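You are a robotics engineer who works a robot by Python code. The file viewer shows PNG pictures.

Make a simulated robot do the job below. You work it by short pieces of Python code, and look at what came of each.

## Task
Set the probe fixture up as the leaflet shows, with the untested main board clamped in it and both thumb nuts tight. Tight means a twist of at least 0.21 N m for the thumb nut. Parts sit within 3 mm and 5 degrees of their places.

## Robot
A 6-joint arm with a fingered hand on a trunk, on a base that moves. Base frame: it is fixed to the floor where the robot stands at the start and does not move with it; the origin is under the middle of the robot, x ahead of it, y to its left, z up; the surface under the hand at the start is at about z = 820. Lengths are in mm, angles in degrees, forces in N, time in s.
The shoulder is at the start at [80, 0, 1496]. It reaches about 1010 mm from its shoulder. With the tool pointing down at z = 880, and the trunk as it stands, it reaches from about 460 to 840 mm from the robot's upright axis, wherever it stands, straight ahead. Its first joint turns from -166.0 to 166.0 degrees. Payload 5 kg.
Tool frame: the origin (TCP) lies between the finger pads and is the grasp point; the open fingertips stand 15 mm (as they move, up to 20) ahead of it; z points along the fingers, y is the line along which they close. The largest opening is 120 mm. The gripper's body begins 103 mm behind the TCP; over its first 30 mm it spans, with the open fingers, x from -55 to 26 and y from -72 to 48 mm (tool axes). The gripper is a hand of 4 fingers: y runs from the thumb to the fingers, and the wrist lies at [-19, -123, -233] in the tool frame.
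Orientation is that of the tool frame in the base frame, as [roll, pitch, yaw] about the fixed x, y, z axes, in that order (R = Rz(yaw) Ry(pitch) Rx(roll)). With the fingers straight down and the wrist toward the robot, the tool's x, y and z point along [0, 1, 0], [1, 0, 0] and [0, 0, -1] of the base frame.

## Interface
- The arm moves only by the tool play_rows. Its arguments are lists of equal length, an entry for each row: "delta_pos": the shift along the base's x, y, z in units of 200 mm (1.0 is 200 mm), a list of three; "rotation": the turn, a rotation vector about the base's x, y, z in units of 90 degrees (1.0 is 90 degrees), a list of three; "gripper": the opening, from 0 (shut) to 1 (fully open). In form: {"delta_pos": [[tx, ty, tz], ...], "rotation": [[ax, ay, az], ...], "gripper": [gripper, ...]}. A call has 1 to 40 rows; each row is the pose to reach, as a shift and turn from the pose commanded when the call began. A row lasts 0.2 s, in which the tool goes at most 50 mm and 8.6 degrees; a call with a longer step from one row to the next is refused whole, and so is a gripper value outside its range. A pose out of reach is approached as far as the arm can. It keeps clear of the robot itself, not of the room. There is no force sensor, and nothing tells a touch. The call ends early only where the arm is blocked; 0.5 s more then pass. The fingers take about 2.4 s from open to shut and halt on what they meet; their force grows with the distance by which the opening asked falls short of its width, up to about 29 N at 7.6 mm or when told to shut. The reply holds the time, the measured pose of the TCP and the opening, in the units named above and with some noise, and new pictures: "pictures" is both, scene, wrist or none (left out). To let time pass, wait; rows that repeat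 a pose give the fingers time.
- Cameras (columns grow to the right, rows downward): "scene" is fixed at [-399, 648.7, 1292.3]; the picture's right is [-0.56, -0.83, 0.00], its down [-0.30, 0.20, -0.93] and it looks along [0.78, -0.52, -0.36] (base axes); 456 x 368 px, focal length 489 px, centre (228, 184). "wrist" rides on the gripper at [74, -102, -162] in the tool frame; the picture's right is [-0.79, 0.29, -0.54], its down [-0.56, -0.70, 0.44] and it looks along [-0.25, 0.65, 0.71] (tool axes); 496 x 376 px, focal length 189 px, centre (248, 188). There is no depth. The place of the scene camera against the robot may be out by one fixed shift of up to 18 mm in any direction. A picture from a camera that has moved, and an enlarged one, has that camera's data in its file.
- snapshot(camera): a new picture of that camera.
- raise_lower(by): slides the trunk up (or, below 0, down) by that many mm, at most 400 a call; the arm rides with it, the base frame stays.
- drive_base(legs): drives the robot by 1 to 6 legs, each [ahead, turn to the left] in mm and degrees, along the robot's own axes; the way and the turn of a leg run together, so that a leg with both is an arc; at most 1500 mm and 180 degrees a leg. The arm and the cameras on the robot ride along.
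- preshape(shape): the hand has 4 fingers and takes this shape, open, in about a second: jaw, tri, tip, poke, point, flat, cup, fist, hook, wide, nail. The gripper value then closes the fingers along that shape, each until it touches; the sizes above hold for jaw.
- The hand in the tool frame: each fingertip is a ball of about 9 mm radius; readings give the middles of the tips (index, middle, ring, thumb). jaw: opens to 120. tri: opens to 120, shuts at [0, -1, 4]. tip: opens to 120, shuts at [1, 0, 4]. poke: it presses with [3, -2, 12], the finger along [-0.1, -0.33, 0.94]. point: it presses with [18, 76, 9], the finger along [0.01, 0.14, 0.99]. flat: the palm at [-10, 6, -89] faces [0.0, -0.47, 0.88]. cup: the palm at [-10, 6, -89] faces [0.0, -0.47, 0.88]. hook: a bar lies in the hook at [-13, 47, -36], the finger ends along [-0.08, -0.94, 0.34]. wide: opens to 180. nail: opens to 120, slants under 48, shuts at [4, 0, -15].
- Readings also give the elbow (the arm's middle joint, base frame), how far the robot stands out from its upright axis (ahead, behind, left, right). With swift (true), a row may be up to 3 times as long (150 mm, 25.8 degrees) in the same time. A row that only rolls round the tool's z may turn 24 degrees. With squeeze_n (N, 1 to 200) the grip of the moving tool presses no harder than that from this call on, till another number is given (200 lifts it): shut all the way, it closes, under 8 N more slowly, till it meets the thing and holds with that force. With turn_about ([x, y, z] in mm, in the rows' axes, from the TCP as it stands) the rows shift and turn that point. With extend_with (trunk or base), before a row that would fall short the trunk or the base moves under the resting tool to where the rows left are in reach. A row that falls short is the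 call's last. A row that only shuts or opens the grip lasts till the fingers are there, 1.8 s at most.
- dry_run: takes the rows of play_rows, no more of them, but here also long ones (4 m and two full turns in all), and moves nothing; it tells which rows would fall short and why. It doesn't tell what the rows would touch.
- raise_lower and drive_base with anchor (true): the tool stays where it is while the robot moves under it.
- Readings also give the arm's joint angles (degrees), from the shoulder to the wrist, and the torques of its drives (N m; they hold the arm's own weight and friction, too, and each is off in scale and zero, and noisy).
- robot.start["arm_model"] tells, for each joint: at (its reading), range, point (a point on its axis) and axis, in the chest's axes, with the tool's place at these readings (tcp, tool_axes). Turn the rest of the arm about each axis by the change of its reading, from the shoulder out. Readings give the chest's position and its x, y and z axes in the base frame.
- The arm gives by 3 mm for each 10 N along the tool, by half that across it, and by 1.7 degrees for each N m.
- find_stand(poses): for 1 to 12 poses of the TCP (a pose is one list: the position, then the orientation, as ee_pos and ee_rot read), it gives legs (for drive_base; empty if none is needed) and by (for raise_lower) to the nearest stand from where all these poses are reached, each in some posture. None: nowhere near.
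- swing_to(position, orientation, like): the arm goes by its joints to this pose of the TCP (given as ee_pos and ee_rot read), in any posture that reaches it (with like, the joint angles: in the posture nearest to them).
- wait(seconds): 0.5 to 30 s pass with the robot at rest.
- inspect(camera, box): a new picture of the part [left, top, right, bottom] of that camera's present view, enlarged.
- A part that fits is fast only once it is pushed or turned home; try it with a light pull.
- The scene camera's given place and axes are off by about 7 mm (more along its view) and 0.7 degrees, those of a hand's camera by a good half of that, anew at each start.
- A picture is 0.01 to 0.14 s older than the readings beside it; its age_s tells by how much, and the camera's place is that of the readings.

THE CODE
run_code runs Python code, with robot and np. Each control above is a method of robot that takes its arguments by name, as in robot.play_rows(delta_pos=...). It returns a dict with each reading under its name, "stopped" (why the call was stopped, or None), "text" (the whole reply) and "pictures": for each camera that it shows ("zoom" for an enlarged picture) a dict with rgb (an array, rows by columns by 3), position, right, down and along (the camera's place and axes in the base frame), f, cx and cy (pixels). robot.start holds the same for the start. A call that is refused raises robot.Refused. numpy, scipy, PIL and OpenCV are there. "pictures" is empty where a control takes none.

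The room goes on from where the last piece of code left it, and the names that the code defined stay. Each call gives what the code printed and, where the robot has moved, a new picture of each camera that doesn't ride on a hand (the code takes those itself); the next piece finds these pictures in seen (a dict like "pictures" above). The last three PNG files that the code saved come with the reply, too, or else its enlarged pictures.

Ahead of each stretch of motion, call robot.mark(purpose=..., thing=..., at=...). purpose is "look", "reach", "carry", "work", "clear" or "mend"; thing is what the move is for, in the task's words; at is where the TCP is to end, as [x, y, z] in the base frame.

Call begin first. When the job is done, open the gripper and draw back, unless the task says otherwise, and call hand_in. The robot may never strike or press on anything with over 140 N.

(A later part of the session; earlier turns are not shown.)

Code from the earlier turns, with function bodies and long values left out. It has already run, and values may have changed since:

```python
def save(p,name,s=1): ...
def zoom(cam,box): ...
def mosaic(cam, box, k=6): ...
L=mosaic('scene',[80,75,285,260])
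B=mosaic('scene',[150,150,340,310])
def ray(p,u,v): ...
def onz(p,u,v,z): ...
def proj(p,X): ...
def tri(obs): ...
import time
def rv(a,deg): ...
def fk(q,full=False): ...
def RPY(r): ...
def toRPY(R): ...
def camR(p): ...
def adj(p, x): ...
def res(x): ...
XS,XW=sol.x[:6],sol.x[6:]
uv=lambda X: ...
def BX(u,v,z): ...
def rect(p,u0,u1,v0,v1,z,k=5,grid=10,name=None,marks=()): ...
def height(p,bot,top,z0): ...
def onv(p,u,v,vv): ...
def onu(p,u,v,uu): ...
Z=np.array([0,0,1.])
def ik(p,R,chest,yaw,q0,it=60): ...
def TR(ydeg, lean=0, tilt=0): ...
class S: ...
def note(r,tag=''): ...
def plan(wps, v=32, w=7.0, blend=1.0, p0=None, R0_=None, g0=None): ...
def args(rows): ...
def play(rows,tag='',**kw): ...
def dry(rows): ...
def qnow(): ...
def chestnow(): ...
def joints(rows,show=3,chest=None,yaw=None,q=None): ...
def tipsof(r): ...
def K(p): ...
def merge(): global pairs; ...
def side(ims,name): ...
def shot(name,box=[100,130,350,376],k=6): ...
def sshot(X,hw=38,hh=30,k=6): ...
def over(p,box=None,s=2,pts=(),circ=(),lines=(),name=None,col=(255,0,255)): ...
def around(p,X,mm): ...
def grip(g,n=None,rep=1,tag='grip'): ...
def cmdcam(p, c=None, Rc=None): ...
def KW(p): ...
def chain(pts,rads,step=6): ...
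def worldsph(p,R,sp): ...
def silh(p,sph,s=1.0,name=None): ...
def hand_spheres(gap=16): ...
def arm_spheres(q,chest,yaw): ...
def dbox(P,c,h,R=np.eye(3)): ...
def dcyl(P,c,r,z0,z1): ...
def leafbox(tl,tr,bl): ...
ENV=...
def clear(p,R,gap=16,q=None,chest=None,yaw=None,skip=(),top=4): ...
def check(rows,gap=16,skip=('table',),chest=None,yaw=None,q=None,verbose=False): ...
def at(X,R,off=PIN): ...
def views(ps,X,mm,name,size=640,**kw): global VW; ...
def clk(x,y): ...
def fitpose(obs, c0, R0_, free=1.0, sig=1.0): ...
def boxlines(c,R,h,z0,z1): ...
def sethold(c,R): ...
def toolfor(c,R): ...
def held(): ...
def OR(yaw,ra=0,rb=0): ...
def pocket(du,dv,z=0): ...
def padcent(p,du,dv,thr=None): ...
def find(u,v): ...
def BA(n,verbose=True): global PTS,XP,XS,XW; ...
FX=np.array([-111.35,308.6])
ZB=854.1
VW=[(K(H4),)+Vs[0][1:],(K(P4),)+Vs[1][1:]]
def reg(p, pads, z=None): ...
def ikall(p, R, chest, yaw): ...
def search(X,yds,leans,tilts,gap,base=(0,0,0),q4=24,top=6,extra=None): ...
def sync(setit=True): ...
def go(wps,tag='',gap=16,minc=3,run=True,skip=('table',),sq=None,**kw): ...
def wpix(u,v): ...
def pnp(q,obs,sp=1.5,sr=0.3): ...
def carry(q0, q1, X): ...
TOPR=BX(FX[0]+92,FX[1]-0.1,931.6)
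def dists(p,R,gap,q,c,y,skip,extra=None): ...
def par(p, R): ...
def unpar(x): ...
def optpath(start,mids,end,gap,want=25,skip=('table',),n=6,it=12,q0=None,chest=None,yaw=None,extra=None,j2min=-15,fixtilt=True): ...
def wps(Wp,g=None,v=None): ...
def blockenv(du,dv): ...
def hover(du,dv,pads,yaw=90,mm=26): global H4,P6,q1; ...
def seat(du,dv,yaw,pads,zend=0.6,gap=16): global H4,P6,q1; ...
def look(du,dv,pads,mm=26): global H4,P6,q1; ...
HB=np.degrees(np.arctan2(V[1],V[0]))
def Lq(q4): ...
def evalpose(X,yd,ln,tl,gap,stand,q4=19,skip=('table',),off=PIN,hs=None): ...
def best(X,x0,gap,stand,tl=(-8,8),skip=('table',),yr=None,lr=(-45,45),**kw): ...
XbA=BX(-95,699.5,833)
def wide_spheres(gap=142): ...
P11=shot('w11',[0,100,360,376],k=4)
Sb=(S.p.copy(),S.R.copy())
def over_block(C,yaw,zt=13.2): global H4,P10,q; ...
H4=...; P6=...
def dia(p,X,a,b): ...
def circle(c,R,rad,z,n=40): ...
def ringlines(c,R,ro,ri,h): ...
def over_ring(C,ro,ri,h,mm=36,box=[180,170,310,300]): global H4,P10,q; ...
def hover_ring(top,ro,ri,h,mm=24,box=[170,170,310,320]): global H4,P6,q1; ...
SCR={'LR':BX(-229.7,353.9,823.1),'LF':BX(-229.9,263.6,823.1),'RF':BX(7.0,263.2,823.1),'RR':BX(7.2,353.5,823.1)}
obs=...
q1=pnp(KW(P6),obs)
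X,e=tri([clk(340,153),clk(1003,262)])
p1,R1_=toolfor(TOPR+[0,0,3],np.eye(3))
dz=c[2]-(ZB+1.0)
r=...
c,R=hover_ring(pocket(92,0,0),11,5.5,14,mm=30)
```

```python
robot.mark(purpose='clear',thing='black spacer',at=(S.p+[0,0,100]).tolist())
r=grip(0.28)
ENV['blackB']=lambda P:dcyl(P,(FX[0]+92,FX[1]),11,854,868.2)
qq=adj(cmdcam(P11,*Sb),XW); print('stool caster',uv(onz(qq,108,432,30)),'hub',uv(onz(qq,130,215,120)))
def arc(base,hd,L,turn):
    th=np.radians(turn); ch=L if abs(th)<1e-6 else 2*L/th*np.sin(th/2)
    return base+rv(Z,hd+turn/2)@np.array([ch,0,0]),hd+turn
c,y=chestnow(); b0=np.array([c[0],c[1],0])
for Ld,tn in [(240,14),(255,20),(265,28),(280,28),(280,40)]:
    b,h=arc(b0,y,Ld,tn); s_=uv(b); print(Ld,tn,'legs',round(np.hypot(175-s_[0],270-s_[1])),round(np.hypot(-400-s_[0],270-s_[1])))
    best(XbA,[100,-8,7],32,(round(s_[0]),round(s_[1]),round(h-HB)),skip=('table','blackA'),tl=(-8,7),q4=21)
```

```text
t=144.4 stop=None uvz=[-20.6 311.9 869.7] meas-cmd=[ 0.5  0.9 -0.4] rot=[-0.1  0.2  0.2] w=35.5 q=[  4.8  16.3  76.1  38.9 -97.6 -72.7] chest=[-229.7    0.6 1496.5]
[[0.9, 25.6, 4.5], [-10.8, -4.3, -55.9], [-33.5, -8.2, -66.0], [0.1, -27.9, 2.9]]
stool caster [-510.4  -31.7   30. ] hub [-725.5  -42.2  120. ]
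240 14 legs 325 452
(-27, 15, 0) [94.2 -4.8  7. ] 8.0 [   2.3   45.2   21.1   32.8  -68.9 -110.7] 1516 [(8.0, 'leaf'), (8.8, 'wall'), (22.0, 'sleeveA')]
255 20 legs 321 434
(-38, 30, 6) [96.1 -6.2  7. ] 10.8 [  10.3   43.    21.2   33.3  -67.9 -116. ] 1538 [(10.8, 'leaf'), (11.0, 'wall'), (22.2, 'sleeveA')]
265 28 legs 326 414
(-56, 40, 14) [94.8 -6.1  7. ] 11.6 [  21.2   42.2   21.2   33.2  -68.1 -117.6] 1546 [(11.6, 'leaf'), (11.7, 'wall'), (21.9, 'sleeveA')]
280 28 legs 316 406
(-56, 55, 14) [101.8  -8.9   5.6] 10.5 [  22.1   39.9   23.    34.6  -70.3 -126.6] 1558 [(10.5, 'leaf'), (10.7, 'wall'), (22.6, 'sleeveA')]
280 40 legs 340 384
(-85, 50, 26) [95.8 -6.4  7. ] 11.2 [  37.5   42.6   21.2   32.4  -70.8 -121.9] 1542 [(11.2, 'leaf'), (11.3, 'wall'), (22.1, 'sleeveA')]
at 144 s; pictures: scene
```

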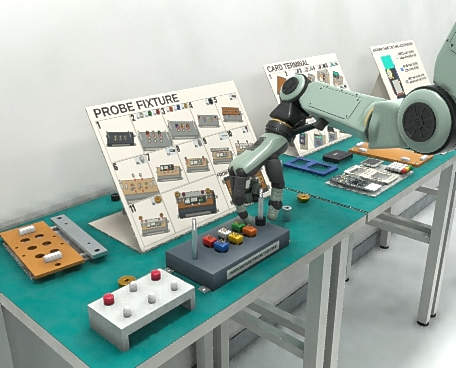

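```python
b3,h3=arc(b0,y,260,30); s_=uv(b3); print(s_,h3)
xb=best(XbA,[96,-6,7],34,(s_[0],s_[1],h3-HB),skip=('table','blackA'),tl=(-8,7),q4=22)
ch3=np.array([b3[0],b3[1],1538.])
RA=TR(*xb); pre=par(at(XbA+[0,0,20],RA),RA); top0=[-70,510,1135,50,0,0]
q3=ikall(*unpar(top0),ch3,h3); print(q3, ikall(*unpar(top0),np.array([b0[0],b0[1],1538.]),y))
t0=time.time()
Wa=optpath(top0,[[-90,640,1130,75,-5,5],[-95,685,1030,100,-10,7],[-95,690,930,108,-12,7]],pre,34,want=22,q0=q3,chest=ch3,yaw=h3,fixtilt=False,it=14,skip=('table','blackA'))
print(time.time()-t0)
rows=plan(wps(Wa[1:])+[(at(XbA,RA),RA,None,8)],p0=unpar(top0)[0],R0_=unpar(top0)[1])
qs=joints(rows,0,ch3,h3,q3)
for (p,R,g),qq in zip(rows,qs): print(uv(p),qq,clear(p,R,34,qq,ch3,h3,('table','blackA'),2))
```

```text
[-60.6  34.4   0. ] 30.01145915574983
(np.float64(-60.640445235282755), np.float64(34.35417454675912), np.float64(15.930368376769925)) [96. -6.  7.] 9.6 [  23.7   43.    22.2   32.5  -70.5 -117.9] 1533 [(9.6, 'leaf'), (9.9, 'wall'), (21.6, 'sleeveA')]
[  35.5    8.6  129.4   39.2 -116.9  -44.7] [ -7.   37.6  81.1  30.5 -95.5 -47.8]
min clear 11.0
[[-70, 510, 1135, 50, 0, 0], [-101, 626, 1126, 59, -28, -28], [-86, 691, 1064, 94, -20, -18], [-73, 700, 963, 117, -26, -6], [-96, 700, 857, 96, -6, 7]]
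45.61217379570007
[ -70.3  511.1 1134.9] [  35.6    8.5  129.4   39.4 -116.6  -45. ] [('leaf', 66.6), ('brace', 86.0)]
[ -72.7  520.  1134.2] [  35.7    7.9  129.    40.3 -113.7  -47.4] [('leaf', 59.8), ('brace', 86.1)]
[ -77.3  537.5 1132.8] [  36.1    6.8  128.    42.4 -108.1  -52.4] [('leaf', 48.3), ('brace', 81.8)]
[ -82.3  556.3 1131.3] [  36.5    5.6  126.4   45.1 -102.1  -58.3] [('leaf', 39.5), ('brace', 75.8)]
[ -87.3  575.1 1129.7] [ 36.9   4.7 124.2  48.3 -96.3 -64.8] [('leaf', 29.7), ('brace', 72.3)]
[ -92.3  594.  1128.2] [ 37.2   4.1 121.3  52.1 -90.7 -71.9] [('leaf', 18.9), ('brace', 69.2)]
[ -97.1  612.6 1126.3] [ 37.4   4.  117.8  56.4 -86.  -79.4] [('leaf', 24.3), ('brace', 66.5)]
[ -99.   629.1 1120.6] [ 37.5   6.  112.7  60.1 -85.5 -85.9] [('leaf', 30.7), ('brace', 70.0)]
[ -96.9  642.7 1109.6] [ 37.5  10.6 105.8  61.8 -89.9 -90.2] [('leaf', 34.7), ('brace', 73.9)]
[ -94.   655.7 1097.3] [ 37.2  15.8  97.8  62.3 -94.8 -94.3] [('leaf', 42.0), ('wall', 77.1)]
[ -91.1  668.7 1085.1] [ 36.5  21.1  89.1  62.  -99.2 -98.9] [('leaf', 52.7), ('wall', 62.5)]
[ -88.2  681.3 1072.2] [  35.6   26.5   79.4   60.7 -102.8 -104.4] [('wall', 46.3), ('leaf', 62.9)]
[ -84.9  690.3 1052.6] [  34.7   30.6   70.4   58.1 -104.7 -111.9] [('wall', 35.8), ('leaf', 47.5)]
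[ -81.1  694.2 1023.9] [  34.    32.6   63.5   54.5 -104.3 -121.5] [('leaf', 29.0), ('wall', 32.9)]
[-77.3 697.  993.2] [  33.3   34.3   56.8   50.6 -102.8 -131.2] [('leaf', 19.5), ('wall', 31.0)]
[-75.4 699.2 964.7] [  32.4   35.6   51.2   46.8  -99.9 -137.3] [('wall', 23.6), ('leaf', 24.7)]
[-78.  699.8 941.1] [  30.9   35.4   49.1   43.6  -96.  -135.2] [('wall', 22.2), ('leaf', 24.8)]
[-82.5 700.  919.4] [  29.2   35.1   47.5   40.5  -91.6 -129.8] [('wall', 21.6), ('leaf', 23.4)]
[-87.  700.1 897.8] [  27.3   35.5   44.5   37.3  -86.9 -124.3] [('wall', 19.4), ('leaf', 24.0)]
[-91.5 700.1 876.5] [  25.4   36.8   39.7   34.2  -81.7 -118.9] [('wall', 15.7), ('leaf', 18.6)]
[-94.7 700.2 858.8] [  24.1   38.9   33.2   32.1  -76.8 -115.6] [('wall', 12.0), ('leaf', 15.1)]
[-95.5 700.2 848.5] [  23.7   41.    27.5   32.   -73.3 -116.1] [('wall', 10.6), ('leaf', 13.7)]
[-95.6 700.2 841.2] [  23.7   43.3   21.4   32.6  -70.1 -118.2] [('wall', 9.8), ('leaf', 14.0)]
[-95.6 700.2 837.5] [  23.7   45.9   15.3   33.4  -67.1 -120.3] [('wall', 9.1), ('leaf', 17.2)]
[-95.6 700.2 837.1] [  23.7   46.8   13.2   33.7  -66.2 -121. ] [('wall', 9.0), ('leaf', 18.9)]
at 144 s; pictures: none, as the robot has not moved
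```

```python
for cand in ([-90,560,1140,45,-15,-15],[-80,520,1130,40,-10,-10],[-70,480,1100,35,-5,-5]):
    p,R=unpar(cand); out=[]
    for f in (0,.5,1):
        b,h=arc(b0,y,260*f,30*f); q=ikall(p,R,np.array([b[0],b[1],1531.]),h); out.append(q)
    print(cand,out,clear(p,R,34))
```

```text
[-90, 560, 1140, 45, -15, -15] [array([ -8.8,  30.9,  87.9,  31.5, -74.8, -53.5]), array([  8.6,  14.8, 114.4,  32.2, -84.6, -49.7]), array([ 33.9,   0.6, 133.1,  39. , -92.9, -53.2])] [('leaf', 47.3), ('brace', 82.9), ('wall', 159.9), ('foot', 293.9)]
[-80, 520, 1130, 40, -10, -10] [array([ -8.9,  27.9,  94.4,  26.1, -81.5, -43.7]), array([  8.6,  12.1, 119.5,  27.4, -90.8, -41.2]), array([ 34.7,  -2.1, 137.6,  34.8, -98.2, -46.2])] [('leaf', 56.2), ('brace', 84.7), ('wall', 188.7), ('postR', 258.5)]
[-70, 480, 1100, 35, -5, -5] [array([ -8.6,  24.1,  97.8,  22.7, -85.6, -36.7]), array([  9.2,   8.1, 121.9,  24.4, -93.9, -35.5]), array([  36.5,   -6.6,  138.9,   31.6, -100.3,  -42.7])] [('leaf', 72.5), ('brace', 86.4), ('postR', 208.0), ('wall', 216.6)]
at 144 s; pictures: none, as the robot has not moved
```

```python
r=robot.raise_lower(by=35); S.p=S.p+[0,0,35]; note(r,'raise'); sync(False)
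top0=[-90,560,1140,45,-15,-15]
robot.mark(purpose='reach',thing='black spacer behind the leaflet',at=at(XbA,RA).tolist())
r=go([(S.p+[0,0,65],None,None,24),(BX(-50,420,1075),TR(52,0,-6),None),unpar(top0)+(None,)],'above leaflet',gap=34,minc=3,skip=('table','base'))
```

```text
t=145.4 stop=None uvz=[-19.7 311.6 903.6] meas-cmd=[ 1.5  0.7 -1.5] rot=[-0.1  0.2  0.2] w=35.5 q=[  4.8  16.3  76.4  38.9 -97.8 -72.5] chest=[-230.3   -1.6 1527.7]
cmd est [-20.8 311.3 904.7] vs S [0.35, 0.34, -0.38] [0.06, -0.24, 0.33] vs meas [-1.2 -0.3  1.1] [ 0.2 -0.5  0.2] rms 0.93
above leaflet n 16 clear [('postR', (7.6, 0)), ('blackB', (27.3, 0)), ('green', (28.1, 0)), ('orange', (32.4, 0))] | q [  -9.    16.1   77.    31.3 -104.6  -72.1] [  4.6  31.2  96.3  40.8 -75.  -52.7] | every row is in reach
t=149.1 stop=None uvz=[ -90.1  559.4 1139.7] meas-cmd=[-0.1 -0.6 -0.3] rot=[-0.2  0.1  0. ] w=35.5 q=[ -8.8  31.3  87.9  31.3 -75.5 -53.3] chest=[-230.5   -1.6 1527.7]
at 149 s; pictures: scene
```

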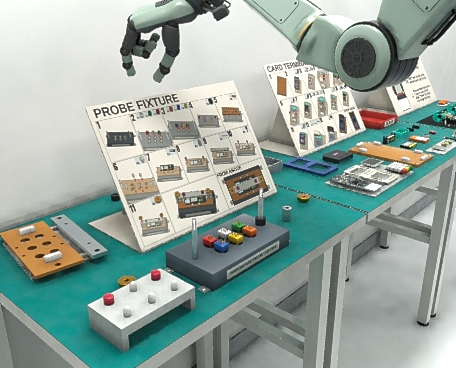

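```python
if r:
    r=robot.drive_base(legs=[[260,30]],anchor=True); note(r,'drive'); print(r['text']); sync(False)
    P12=shot('w12',[100,150,330,376],k=5); save(P12,'P12.png')
```

```text
t=155.1 stop=None uvz=[ -85.   562.1 1140.4] meas-cmd=[5.  2.1 0.4] rot=[-0.1  0.4 -0.1] w=35.5 q=[ 33.9   1.3 133.1  39.3 -94.  -52.9] chest=[  20.6   65.3 1527.7]
time_s: 155.1
ee_pos: [524.5, 219.2, 1140.4]
ee_rot: [165.3, 14.7, 149.1]
gripper_width: 35.5
shape: tip
fingertips: [[0.9, 25.6, 4.5], [-11.1, -3.7, -56.2], [-33.5, -8.2, -66.0], [0.1, -27.9, 2.9]]
joint angles: [33.9, 1.3, 0.0, 133.1, 39.3, -94.0, -52.9]
joint torques: [-0.63, 9.45, 0.32, 8.96, 0.79, 1.6, 0.04]
elbow: [140.6, 101.1, 1121.1]
trunk travel left (down, up): [-808.0, 32.0]
robot x, y, heading: [23.7, 67.6, 29.6]
stands out: [558.0, 296.0, 338.0, 338.0]
chest position: [20.6, 65.3, 1527.7]
chest axes: [[0.8691, 0.4946, 0.0002], [-0.4946, 0.8691, 0.0001], [-0.0001, -0.0002, 1.0]]
cmd est [ -85.   562.7 1140. ] vs S [5.04, 2.69, -0.03] [0.04, -0.02, 0.08] vs meas [ 0.   0.6 -0.4] [ 0.1 -0.4  0.1] rms 0.85
at 155 s; pictures: scene, P12.png
```

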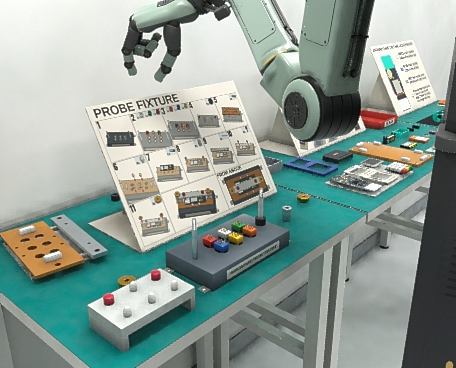

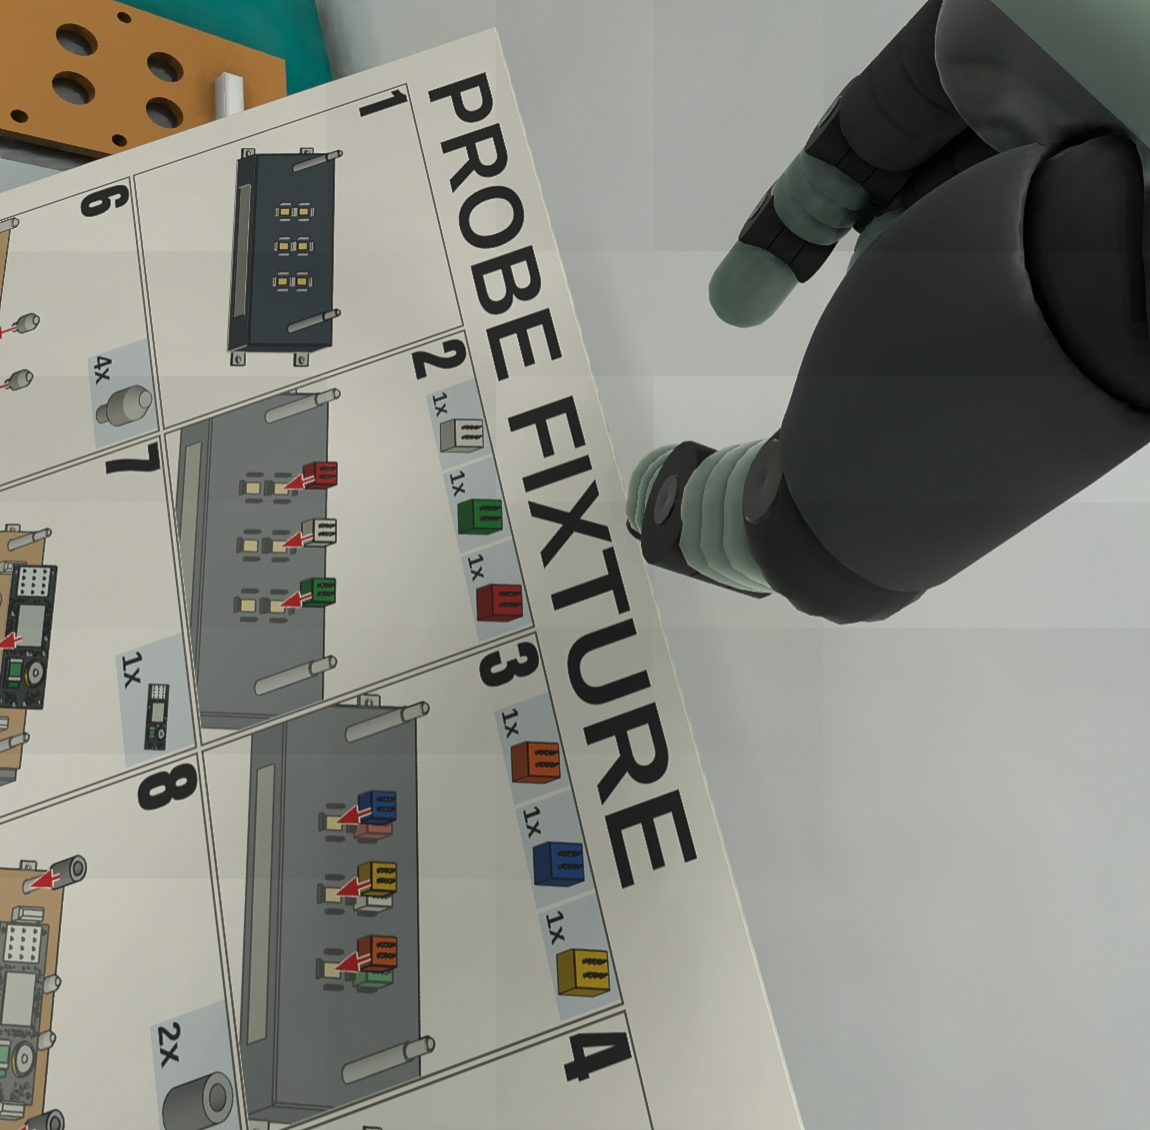

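```python
S.p=S.p+BX(4.9,2.5,0); P12['st']=(S.p.copy(),S.R.copy(),S.last); q=KW(P12)
obs=[(BX(-128.4,570,1059.25),(466,329),2),(BX(-48.3,568,1059.4),(536,631),2),(BX(31.8,565.7,1059.2),(625,1008),2),(BX(-383.87,614.68,838.54),(124,17),1),(BX(-311.16,603.6,838.54),(119,140),1),(BX(-317.28,564.08,838.64),(19,116),1)]
q1=pnp(q,obs); print('tcp shift',uv(carry(q,q1,S.p)-S.p))
X,e=tri([(K(L),36,195),(q1,496,29)]); print('leaf tl',uv(X),e, uv(onz(q1,803,1128,X[2])))
c,y=chestnow(); s_=uv(c); print(s_,y-HB)
xb=best(XbA,[96,-6,7],34,(s_[0],s_[1],y-HB),skip=('table','blackA'),tl=(-8,7),q4=23)
Wa[0]=par(S.p,S.R); Wa[1]=[-98,630,1135,59,-26,-24]
rows=plan(wps(Wa[1:])+[(at(XbA,RA),RA,None,8)]); qs=joints(rows,0)
for (p,R,g),qq in zip(rows,qs): print(uv(p),qq,clear(p,R,34,qq,c,y,('table','blackA'),2))
dry(rows)
```

```text
pnp res [-0.7, -0.0, 0.3, -0.5, -0.0, 0.3, 0.1, 0.1, -0.1, 0.4, 0.1, -0.6] x [-0.07, 0.02, 0.11, -0.57, -0.57, -0.5]
tcp shift [-0.3 -0.8 -0.1]
leaf tl [-216.2  587.7 1086. ] [0.2, 0.2] [  62.8  579.9 1086. ]
[ -58.3   35.9 1527.7] 15.562873979126257
(np.float64(-58.3260140399846), np.float64(35.86817651076674), np.float64(15.562873979126257)) [94.4 -5.3  7. ] 9.1 [  23.1   42.4   23.2   32.5  -70.5 -115.8] 1534 [(9.1, 'leaf'), (9.6, 'wall'), (21.3, 'sleeveA')]
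[ -85.3  563.7 1139.9] [ 33.8   1.2 133.   39.5 -93.3 -53.4] [('leaf', 46.7), ('brace', 82.7)]
[ -87.3  573.8 1139.2] [ 34.2   1.8 131.   41.8 -91.8 -56.9] [('leaf', 39.8), ('brace', 81.4)]
[ -91.   593.2 1137.7] [ 34.7   3.2 126.9  46.4 -89.4 -63.8] [('leaf', 29.0), ('brace', 79.0)]
[ -94.8  613.9 1135.8] [ 35.2   5.1 122.   51.2 -87.6 -71.4] [('leaf', 32.4), ('brace', 76.4)]
[ -96.6  631.8 1129.8] [ 35.7   8.  116.1  55.6 -88.3 -78.4] [('leaf', 40.0), ('brace', 78.4)]
[ -95.   645.1 1117.3] [ 36.   12.1 108.8  58.5 -92.  -84.1] [('leaf', 42.3), ('brace', 81.2)]
[ -92.7  657.3 1103.2] [ 36.   16.7 100.6  60.3 -96.2 -89.5] [('leaf', 47.5), ('wall', 73.6)]
[ -90.3  669.4 1089.1] [  35.6   21.4   91.7   61.  -100.1  -95.2] [('leaf', 55.8), ('wall', 60.6)]
[ -87.9  681.3 1074.4] [  34.9   26.4   82.    60.7 -103.5 -101.6] [('wall', 46.1), ('leaf', 66.0)]
[ -85.   690.1 1054.2] [  34.2   30.3   72.9   58.7 -105.5 -109.6] [('wall', 35.9), ('leaf', 49.0)]
[ -81.3  694.1 1025.4] [  33.5   32.1   66.2   55.2 -105.4 -119.1] [('leaf', 29.8), ('wall', 33.0)]
[-77.4 696.9 994.6] [  32.8   33.6   59.9   51.2 -104.1 -128.9] [('leaf', 19.4), ('wall', 31.5)]
[-75.4 699.1 965.7] [  31.8   34.7   54.6   47.3 -101.6 -135.3] [('leaf', 24.5), ('wall', 24.5)]
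[-77.9 699.8 941.8] [  30.4   34.5   52.5   43.9  -97.8 -133.4] [('wall', 22.9), ('leaf', 24.9)]
[-82.4 700.  920.1] [  28.6   34.1   51.1   40.7  -93.6 -128.1] [('wall', 22.3), ('leaf', 23.4)]
[-86.9 700.  898.4] [  26.8   34.3   48.5   37.3  -89.1 -122.6] [('wall', 20.1), ('leaf', 20.3)]
[-91.4 700.1 876.9] [  24.9   35.3   44.3   34.1  -84.2 -117.1] [('leaf', 13.2), ('wall', 16.2)]
[-94.7 700.2 859. ] [  23.5   36.9   38.9   31.8  -79.8 -113.5] [('leaf', 8.3), ('wall', 12.5)]
[-95.5 700.2 848.6] [  23.1   38.2   34.7   31.4  -77.  -113.5] [('leaf', 5.1), ('wall', 11.3)]
[-95.6 700.2 841.3] [  23.1   39.5   31.    31.7  -74.9 -114.8] [('leaf', 3.0), ('wall', 11.0)]
[-95.6 700.2 837.5] [  23.1   40.2   28.8   31.9  -73.7 -115.6] [('leaf', 2.2), ('wall', 10.7)]
[-95.6 700.2 837.1] [  23.1   40.3   28.6   31.9  -73.5 -115.7] [('leaf', 2.2), ('wall', 10.7)]
every row is in reach
at 155 s; pictures: scene
```

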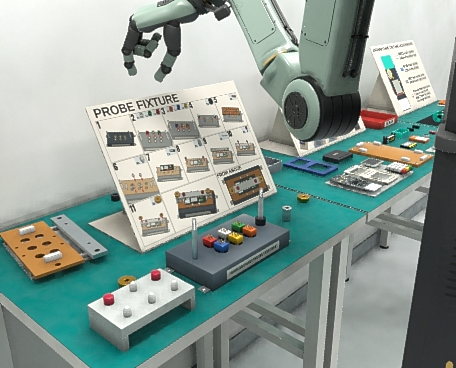

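```python
ENV['leaf']=leafbox((-216.5,588,1086),(202.5,577,1086),(-220.5,441,821))
z0=chestnow()[0][2]
r=robot.raise_lower(by=8); S.p=S.p+[0,0,8]; note(r,'raise'); sync(False)
c,y=chestnow()
q=ikall(at(XbA,RA),RA,c,y); print(q,clear(at(XbA,RA),RA,34,q,c,y,('table','blackA'),3) if q is not None else None)
mid2=Wa[3]+(Wa[4]-Wa[3])*0.75
r=go(wps(Wa[1:4],None,28)+wps([mid2],None,20),'into gap',gap=34,minc=12,skip=('table',))
if r:
    H7=mosaic('scene',[60,0,300,240],k=5); H7['id']='s'; c,y=chestnow()
    silh(K(H7),np.vstack([worldsph(S.p,S.R,hand_spheres(34)),arm_spheres(qnow(),c,y)]),name='s1.png')
    CA=BX(-95.4,699.2,820.4); over_ring(CA,11,5.5,14,mm=45,box=[160,170,310,320])
```

```text
t=155.8 stop=None uvz=[ -85.1  562.7 1148.1] meas-cmd=[0.  0.2 0.1] rot=[-0.1  0.4 -0.1] w=35.5 q=[ 33.9   1.5 133.2  39.3 -94.2 -52.7] chest=[  22.1   66.1 1535.4]
cmd est [ -85.   562.7 1148. ] vs S [0.14, 0.19, -0.03] [0.04, -0.02, 0.08] vs meas [ 0.1 -0.  -0.1] [ 0.1 -0.4  0.1] rms 0.85
[  23.1   41.6   24.5   32.4  -71.2 -117.2] [('leaf', 7.1), ('wall', 10.1), ('sleeveA', 21.6)]
into gap n 19 clear [('leaf', (15.8, 18)), ('wall', (19.2, 18)), ('blackA', (33.7, 18)), ('sleeveA', (36.8, 18))] | q [  25.3    1.1   45.9   34.8 -105.1 -136.2] [ 36.1  34.6 133.2  60.9 -84.5 -53.5] | every row is in reach
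t=159.8 stop=None uvz=[-89.8 700.1 883. ] meas-cmd=[ 0.2 -0.  -0.5] rot=[-0.5  0.2  0. ] w=35.5 q=[  25.3   34.4   45.6   34.4  -84.5 -118.8] chest=[  22.2   66.1 1535.3]
at 160 s; pictures: scene, s1.png, v.png
```

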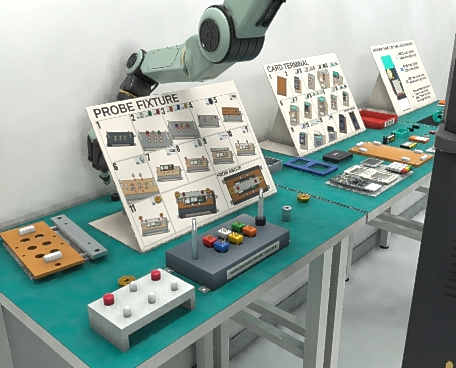

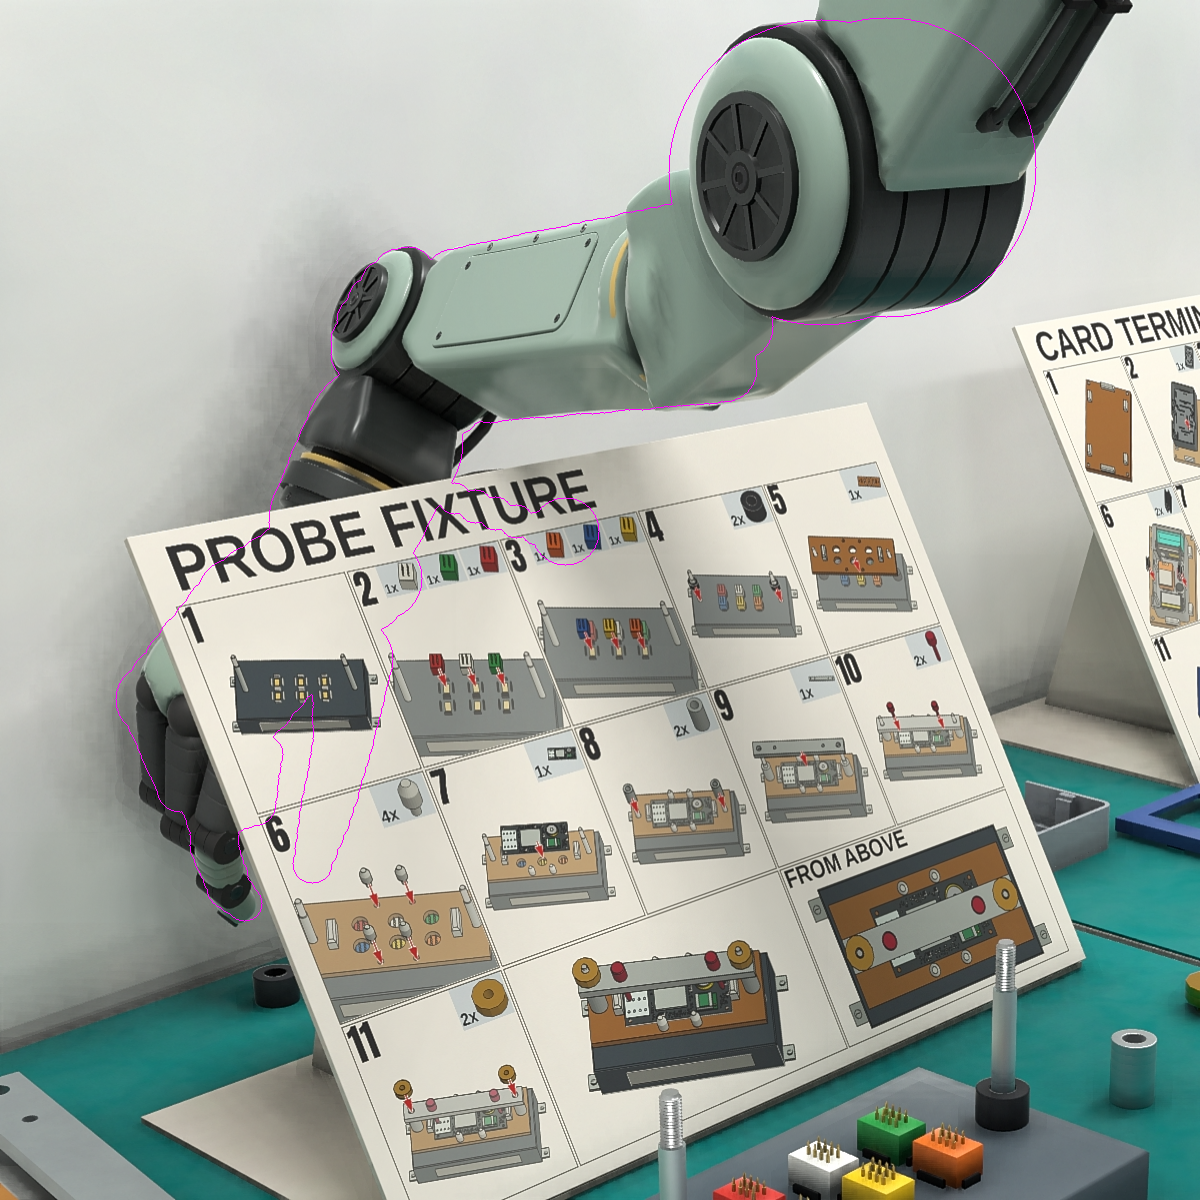

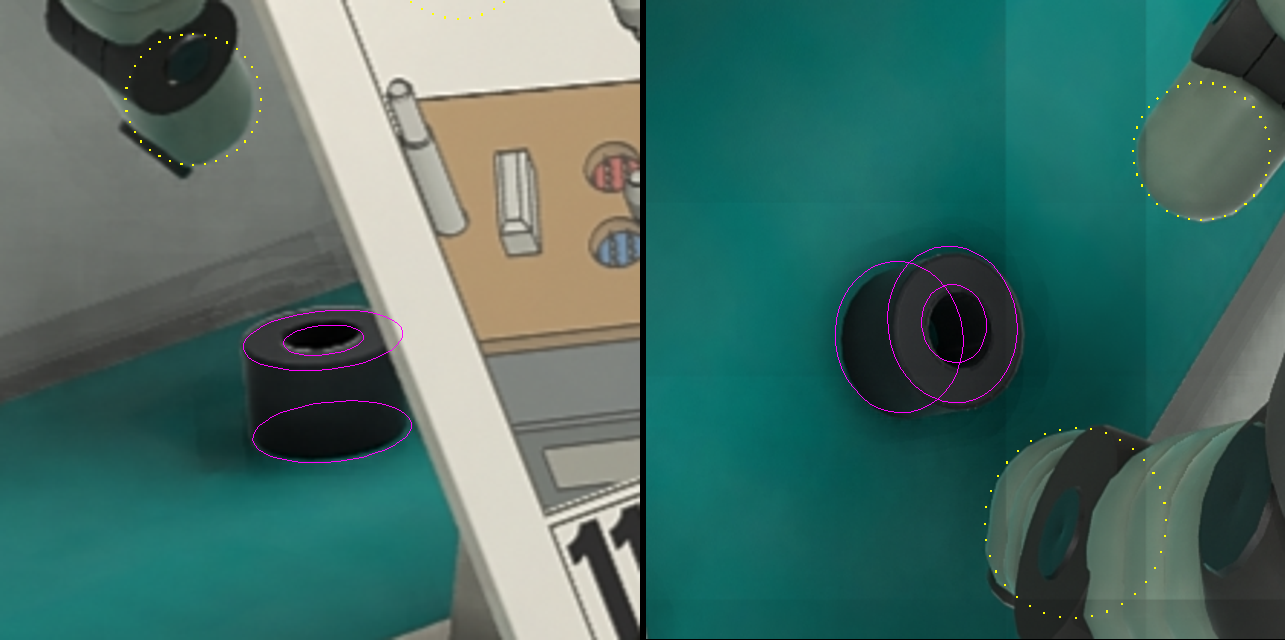

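```python
c,y=chestnow(); CA=BX(-94.5,700.1,820.4)
for tl,zz in ((3,833),(4,833.4),(5,833.9),(6,834.4)):
    outs=[]
    for yd in range(86,112,3):
        for ln in np.arange(-13,-1,1.0):
            R=TR(yd,ln,tl); p=at(np.r_[CA[:2],zz],R); q=ikall(p,R,c,y)
            if q is None or q[2]<18.5: continue
            cl=clear(p,R,34,q,c,y,('table','blackA'),2); outs.append((cl[0][1],yd,ln,q,cl))
    outs.sort(key=lambda t:-t[0]); print(tl,*outs[:3],sep='\n   ')
```

```text
3
   (4.5, 92, np.float64(-6.0), array([  24.8,   43.2,   20. ,   37.1,  -69.5, -118.5]), [('leaf', 4.5), ('wall', 10.5)])
   (3.1, 104, np.float64(-12.0), array([  25.3,   43.3,   19.3,   37.7,  -71.7, -132.6]), [('leaf', 3.1), ('wall', 15.1)])
   (3.0, 98, np.float64(-9.0), array([  25. ,   42.8,   20.6,   37.3,  -70.9, -125.2]), [('leaf', 3.0), ('wall', 14.7)])
4
   (7.2, 98, np.float64(-8.0), array([  24.5,   43.5,   19.7,   36. ,  -70.6, -123.9]), [('leaf', 7.2), ('wall', 11.4)])
   (5.8, 104, np.float64(-11.0), array([  24.7,   43.3,   19.8,   36.4,  -71.8, -130.9]), [('leaf', 5.8), ('wall', 12.6)])
   (5.6, 89, np.float64(-4.0), array([  24.4,   43.5,   19.7,   36. ,  -68.8, -114.1]), [('wall', 5.6), ('leaf', 7.6)])
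5
   (9.3, 95, np.float64(-6.0), array([  24. ,   43.4,   20.4,   34.7,  -70.2, -119.1]), [('wall', 9.3), ('leaf', 9.4)])
   (8.8, 104, np.float64(-10.0), array([  24.2,   43.5,   20. ,   35. ,  -71.9, -129.3]), [('leaf', 8.8), ('wall', 10.0)])
   (8.1, 110, np.float64(-13.0), array([  24.5,   43.8,   19.1,   35.6,  -72.8, -136.6]), [('leaf', 8.1), ('wall', 11.1)])
6
   (9.2, 110, np.float64(-12.0), array([  24. ,   43.4,   20.4,   34.2,  -73.2, -134.7]), [('wall', 9.2), ('leaf', 9.7)])
   (8.5, 101, np.float64(-8.0), array([  23.6,   42.9,   21.7,   33.6,  -71.8, -124.1]), [('wall', 8.5), ('leaf', 9.8)])
   (8.2, 98, np.float64(-7.0), array([  23.6,   42.3,   23.2,   33.5,  -71.6, -120.6]), [('leaf', 8.2), ('wall', 9.5)])
at 160 s; pictures: none, as the robot has not moved
```

```python
RA=TR(97,-7.5,4.5); XA=np.r_[CA[:2],833.6]
r=go([(at(XA+[0,0,15],RA),RA,None,9)],'over blackA',gap=34,minc=5)
if r:
    print(r['joint torques']); over_ring(CA,11,5.5,14,mm=38)
    H7=mosaic('scene',[110,40,220,130],k=6); H7['id']='s'; c,y=chestnow()
    silh(K(H7),np.vstack([worldsph(S.p,S.R,hand_spheres(34)),arm_spheres(qnow(),c,y)]),s=1.6,name='s1.png')
```

```text
over blackA n 7 clear [('blackA', (6.6, 6)), ('leaf', (7.2, 6)), ('wall', (12.9, 6)), ('sleeveA', (26.4, 6))] | q [  24.3   34.2   32.4   34.2  -84.4 -119. ] [  25.3   38.7   45.8   34.8  -76.5 -117.8] | every row is in reach
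t=161.6 stop=None uvz=[-93.3 701.2 852.2] meas-cmd=[ 1.6  0.4 -0.5] rot=[-0.3  0.3  0.2] w=35.5 q=[  24.2   39.6   30.7   33.9  -76.2 -118. ] chest=[  19.8   66.  1535.7]
[-0.73, 17.78, -0.09, 8.91, 0.79, -0.27, -0.11]
at 162 s; pictures: scene, v.png, s1.png
```

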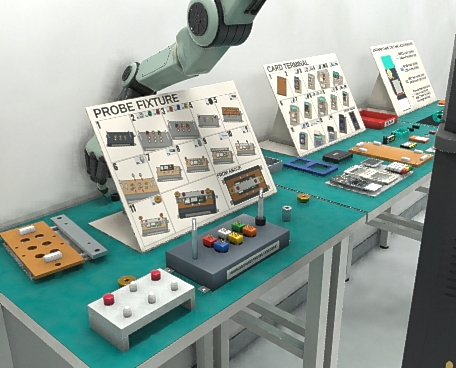

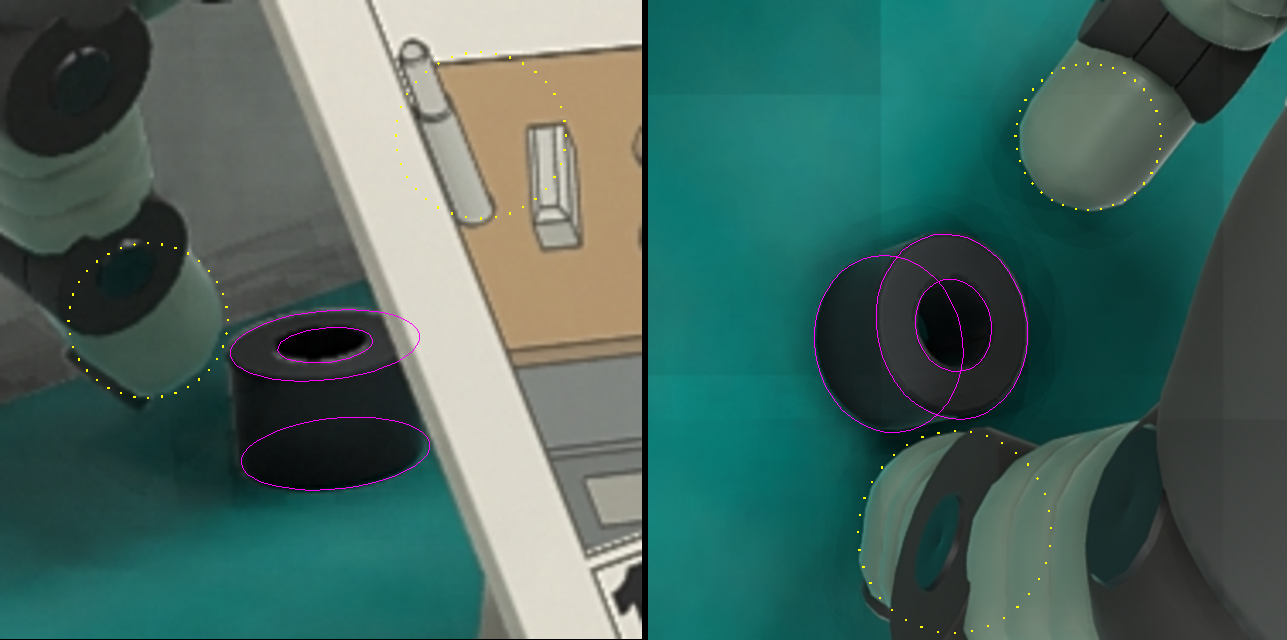

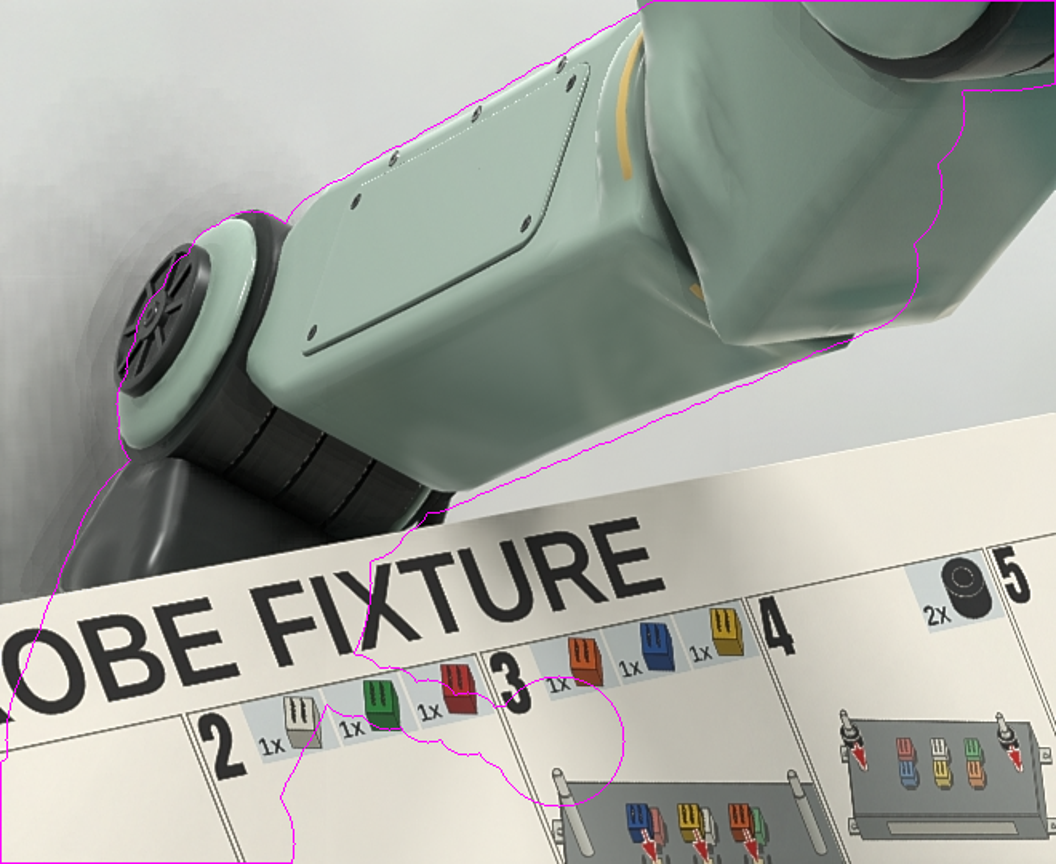

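```python
r=go([(at(XA,RA),RA,None,5)],'down blackA',gap=34,minc=1)
if r: print(r['joint torques'],r['fingertips']); over_ring(CA,11,5.5,14,mm=38)
```

```text
down blackA n 6 clear [('blackA', (1.8, 3)), ('leaf', (8.0, 2)), ('wall', (11.3, 5)), ('sleeveA', (20.4, 5))] | q [  24.3   39.7   16.9   34.4  -75.6 -123.4] [  24.3   44.9   30.3   35.9  -68.9 -118.4] | every row is in reach
t=163.5 stop=None uvz=[-92.2 700.2 838.9] meas-cmd=[ 2.7 -0.6  1.2] rot=[-0.3  0.3  0.2] w=35.5 q=[  24.2   44.4   18.2   35.3  -69.8 -122.6] chest=[  19.6   65.9 1535.6]
[-0.44, 18.43, 0.2, 8.45, 0.69, -0.38, 0.0] [[0.9, 25.6, 4.5], [-11.1, -3.7, -56.2], [-33.5, -8.2, -66.0], [0.1, -27.9, 2.9]]
at 163 s; pictures: scene, v.png
```

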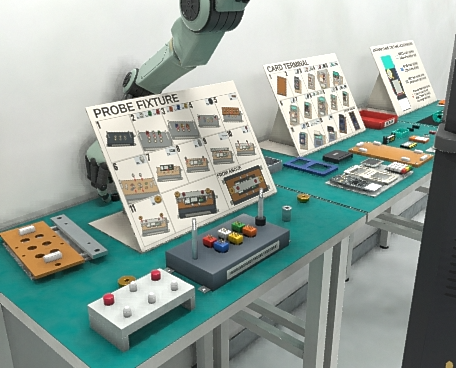

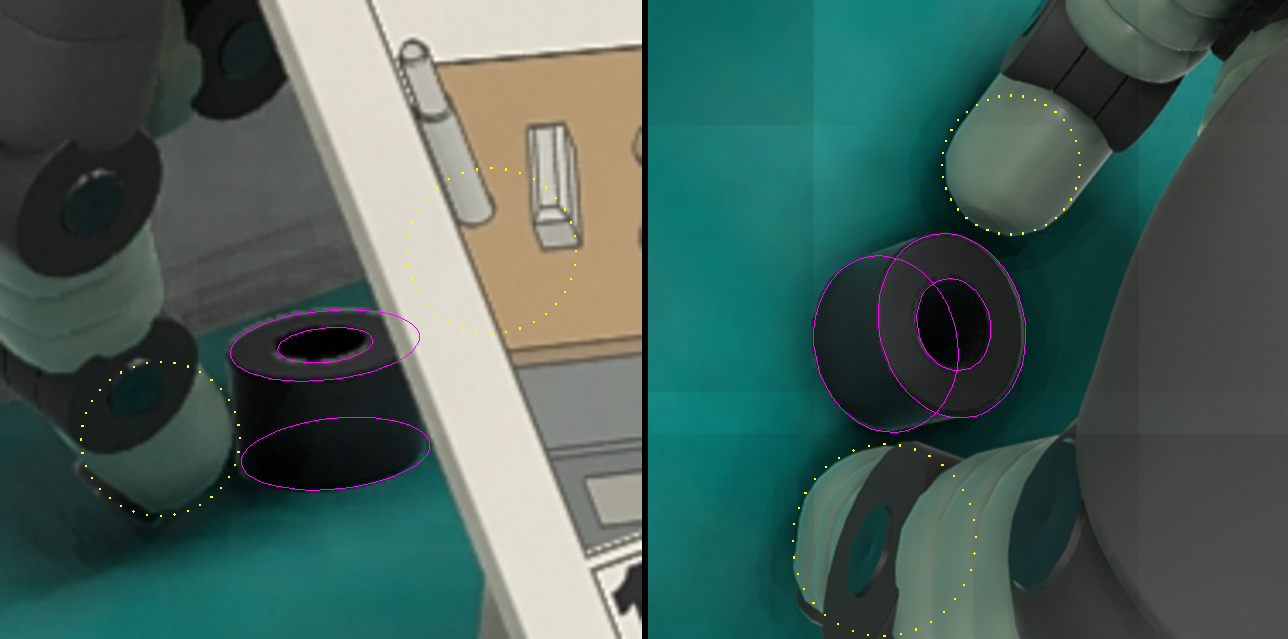

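```python
r=grip(0,5); over_ring(CA,11,5.5,14,mm=30)
```

```text
t=165.2 stop=None uvz=[-92.3 700.1 838.8] meas-cmd=[ 2.5 -0.6  1.1] rot=[-0.3  0.3  0.2] w=18.3 q=[  24.2   44.4   18.3   35.3  -69.8 -122.6] chest=[  19.5   65.9 1535.5]
[[2.2, 18.6, 5.0], [-11.4, -5.1, -61.7], [-33.2, -8.3, -71.6], [0.2, -18.3, 2.3]]
at 165 s; pictures: scene, v.png
```

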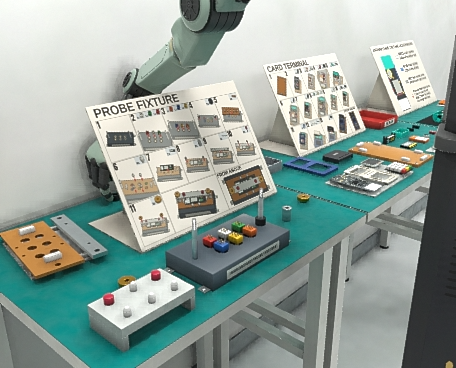

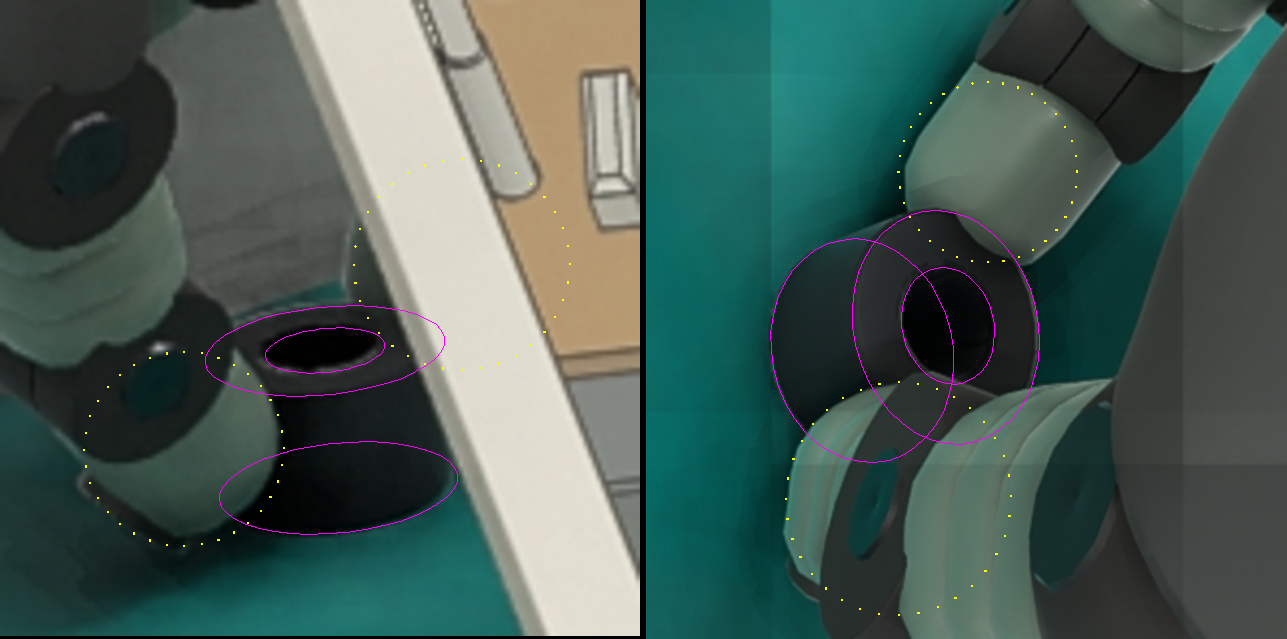

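```python
sethold(CA,np.eye(3)); robot.mark(purpose='carry',thing='black spacer',at=pocket(-92,0,16).tolist())
r=go([(S.p+[0,0,15],None,None,5)]+wps([mid2],None,12),'lift blackA',gap=22,minc=1,skip=('table','blackA'))
print(r['fingertips']); c,R=held(); P10=shot('w10',[180,170,310,300]); H4=sshot(c)
views([K(H4),KW(P10)],c+[0,0,10],26,'v.png',lines=ringlines(c,R,11,5.5,14))
```

```text
lift blackA n 9 clear [('leaf', (8.2, 2)), ('wall', (11.4, 0)), ('sleeveA', (24.2, 0)), ('foot', (56.1, 0))] | q [  24.3   34.8   17.    34.4  -84.  -123.3] [  25.3   44.9   44.7   35.9  -69.  -118.4] | every row is in reach
t=167.5 stop=None uvz=[-89.7 700.5 882.8] meas-cmd=[ 0.3  0.4 -0.7] rot=[-0.5  0.4 -0.2] w=17.0 q=[  25.3   34.5   45.4   34.4  -84.5 -118.7] chest=[  19.6   65.8 1535.5]
[[2.2, 18.6, 5.0], [-10.4, -4.6, -66.5], [-33.3, -7.4, -76.6], [-0.5, -17.1, 3.3]]
at 167 s; pictures: scene, v.png
```

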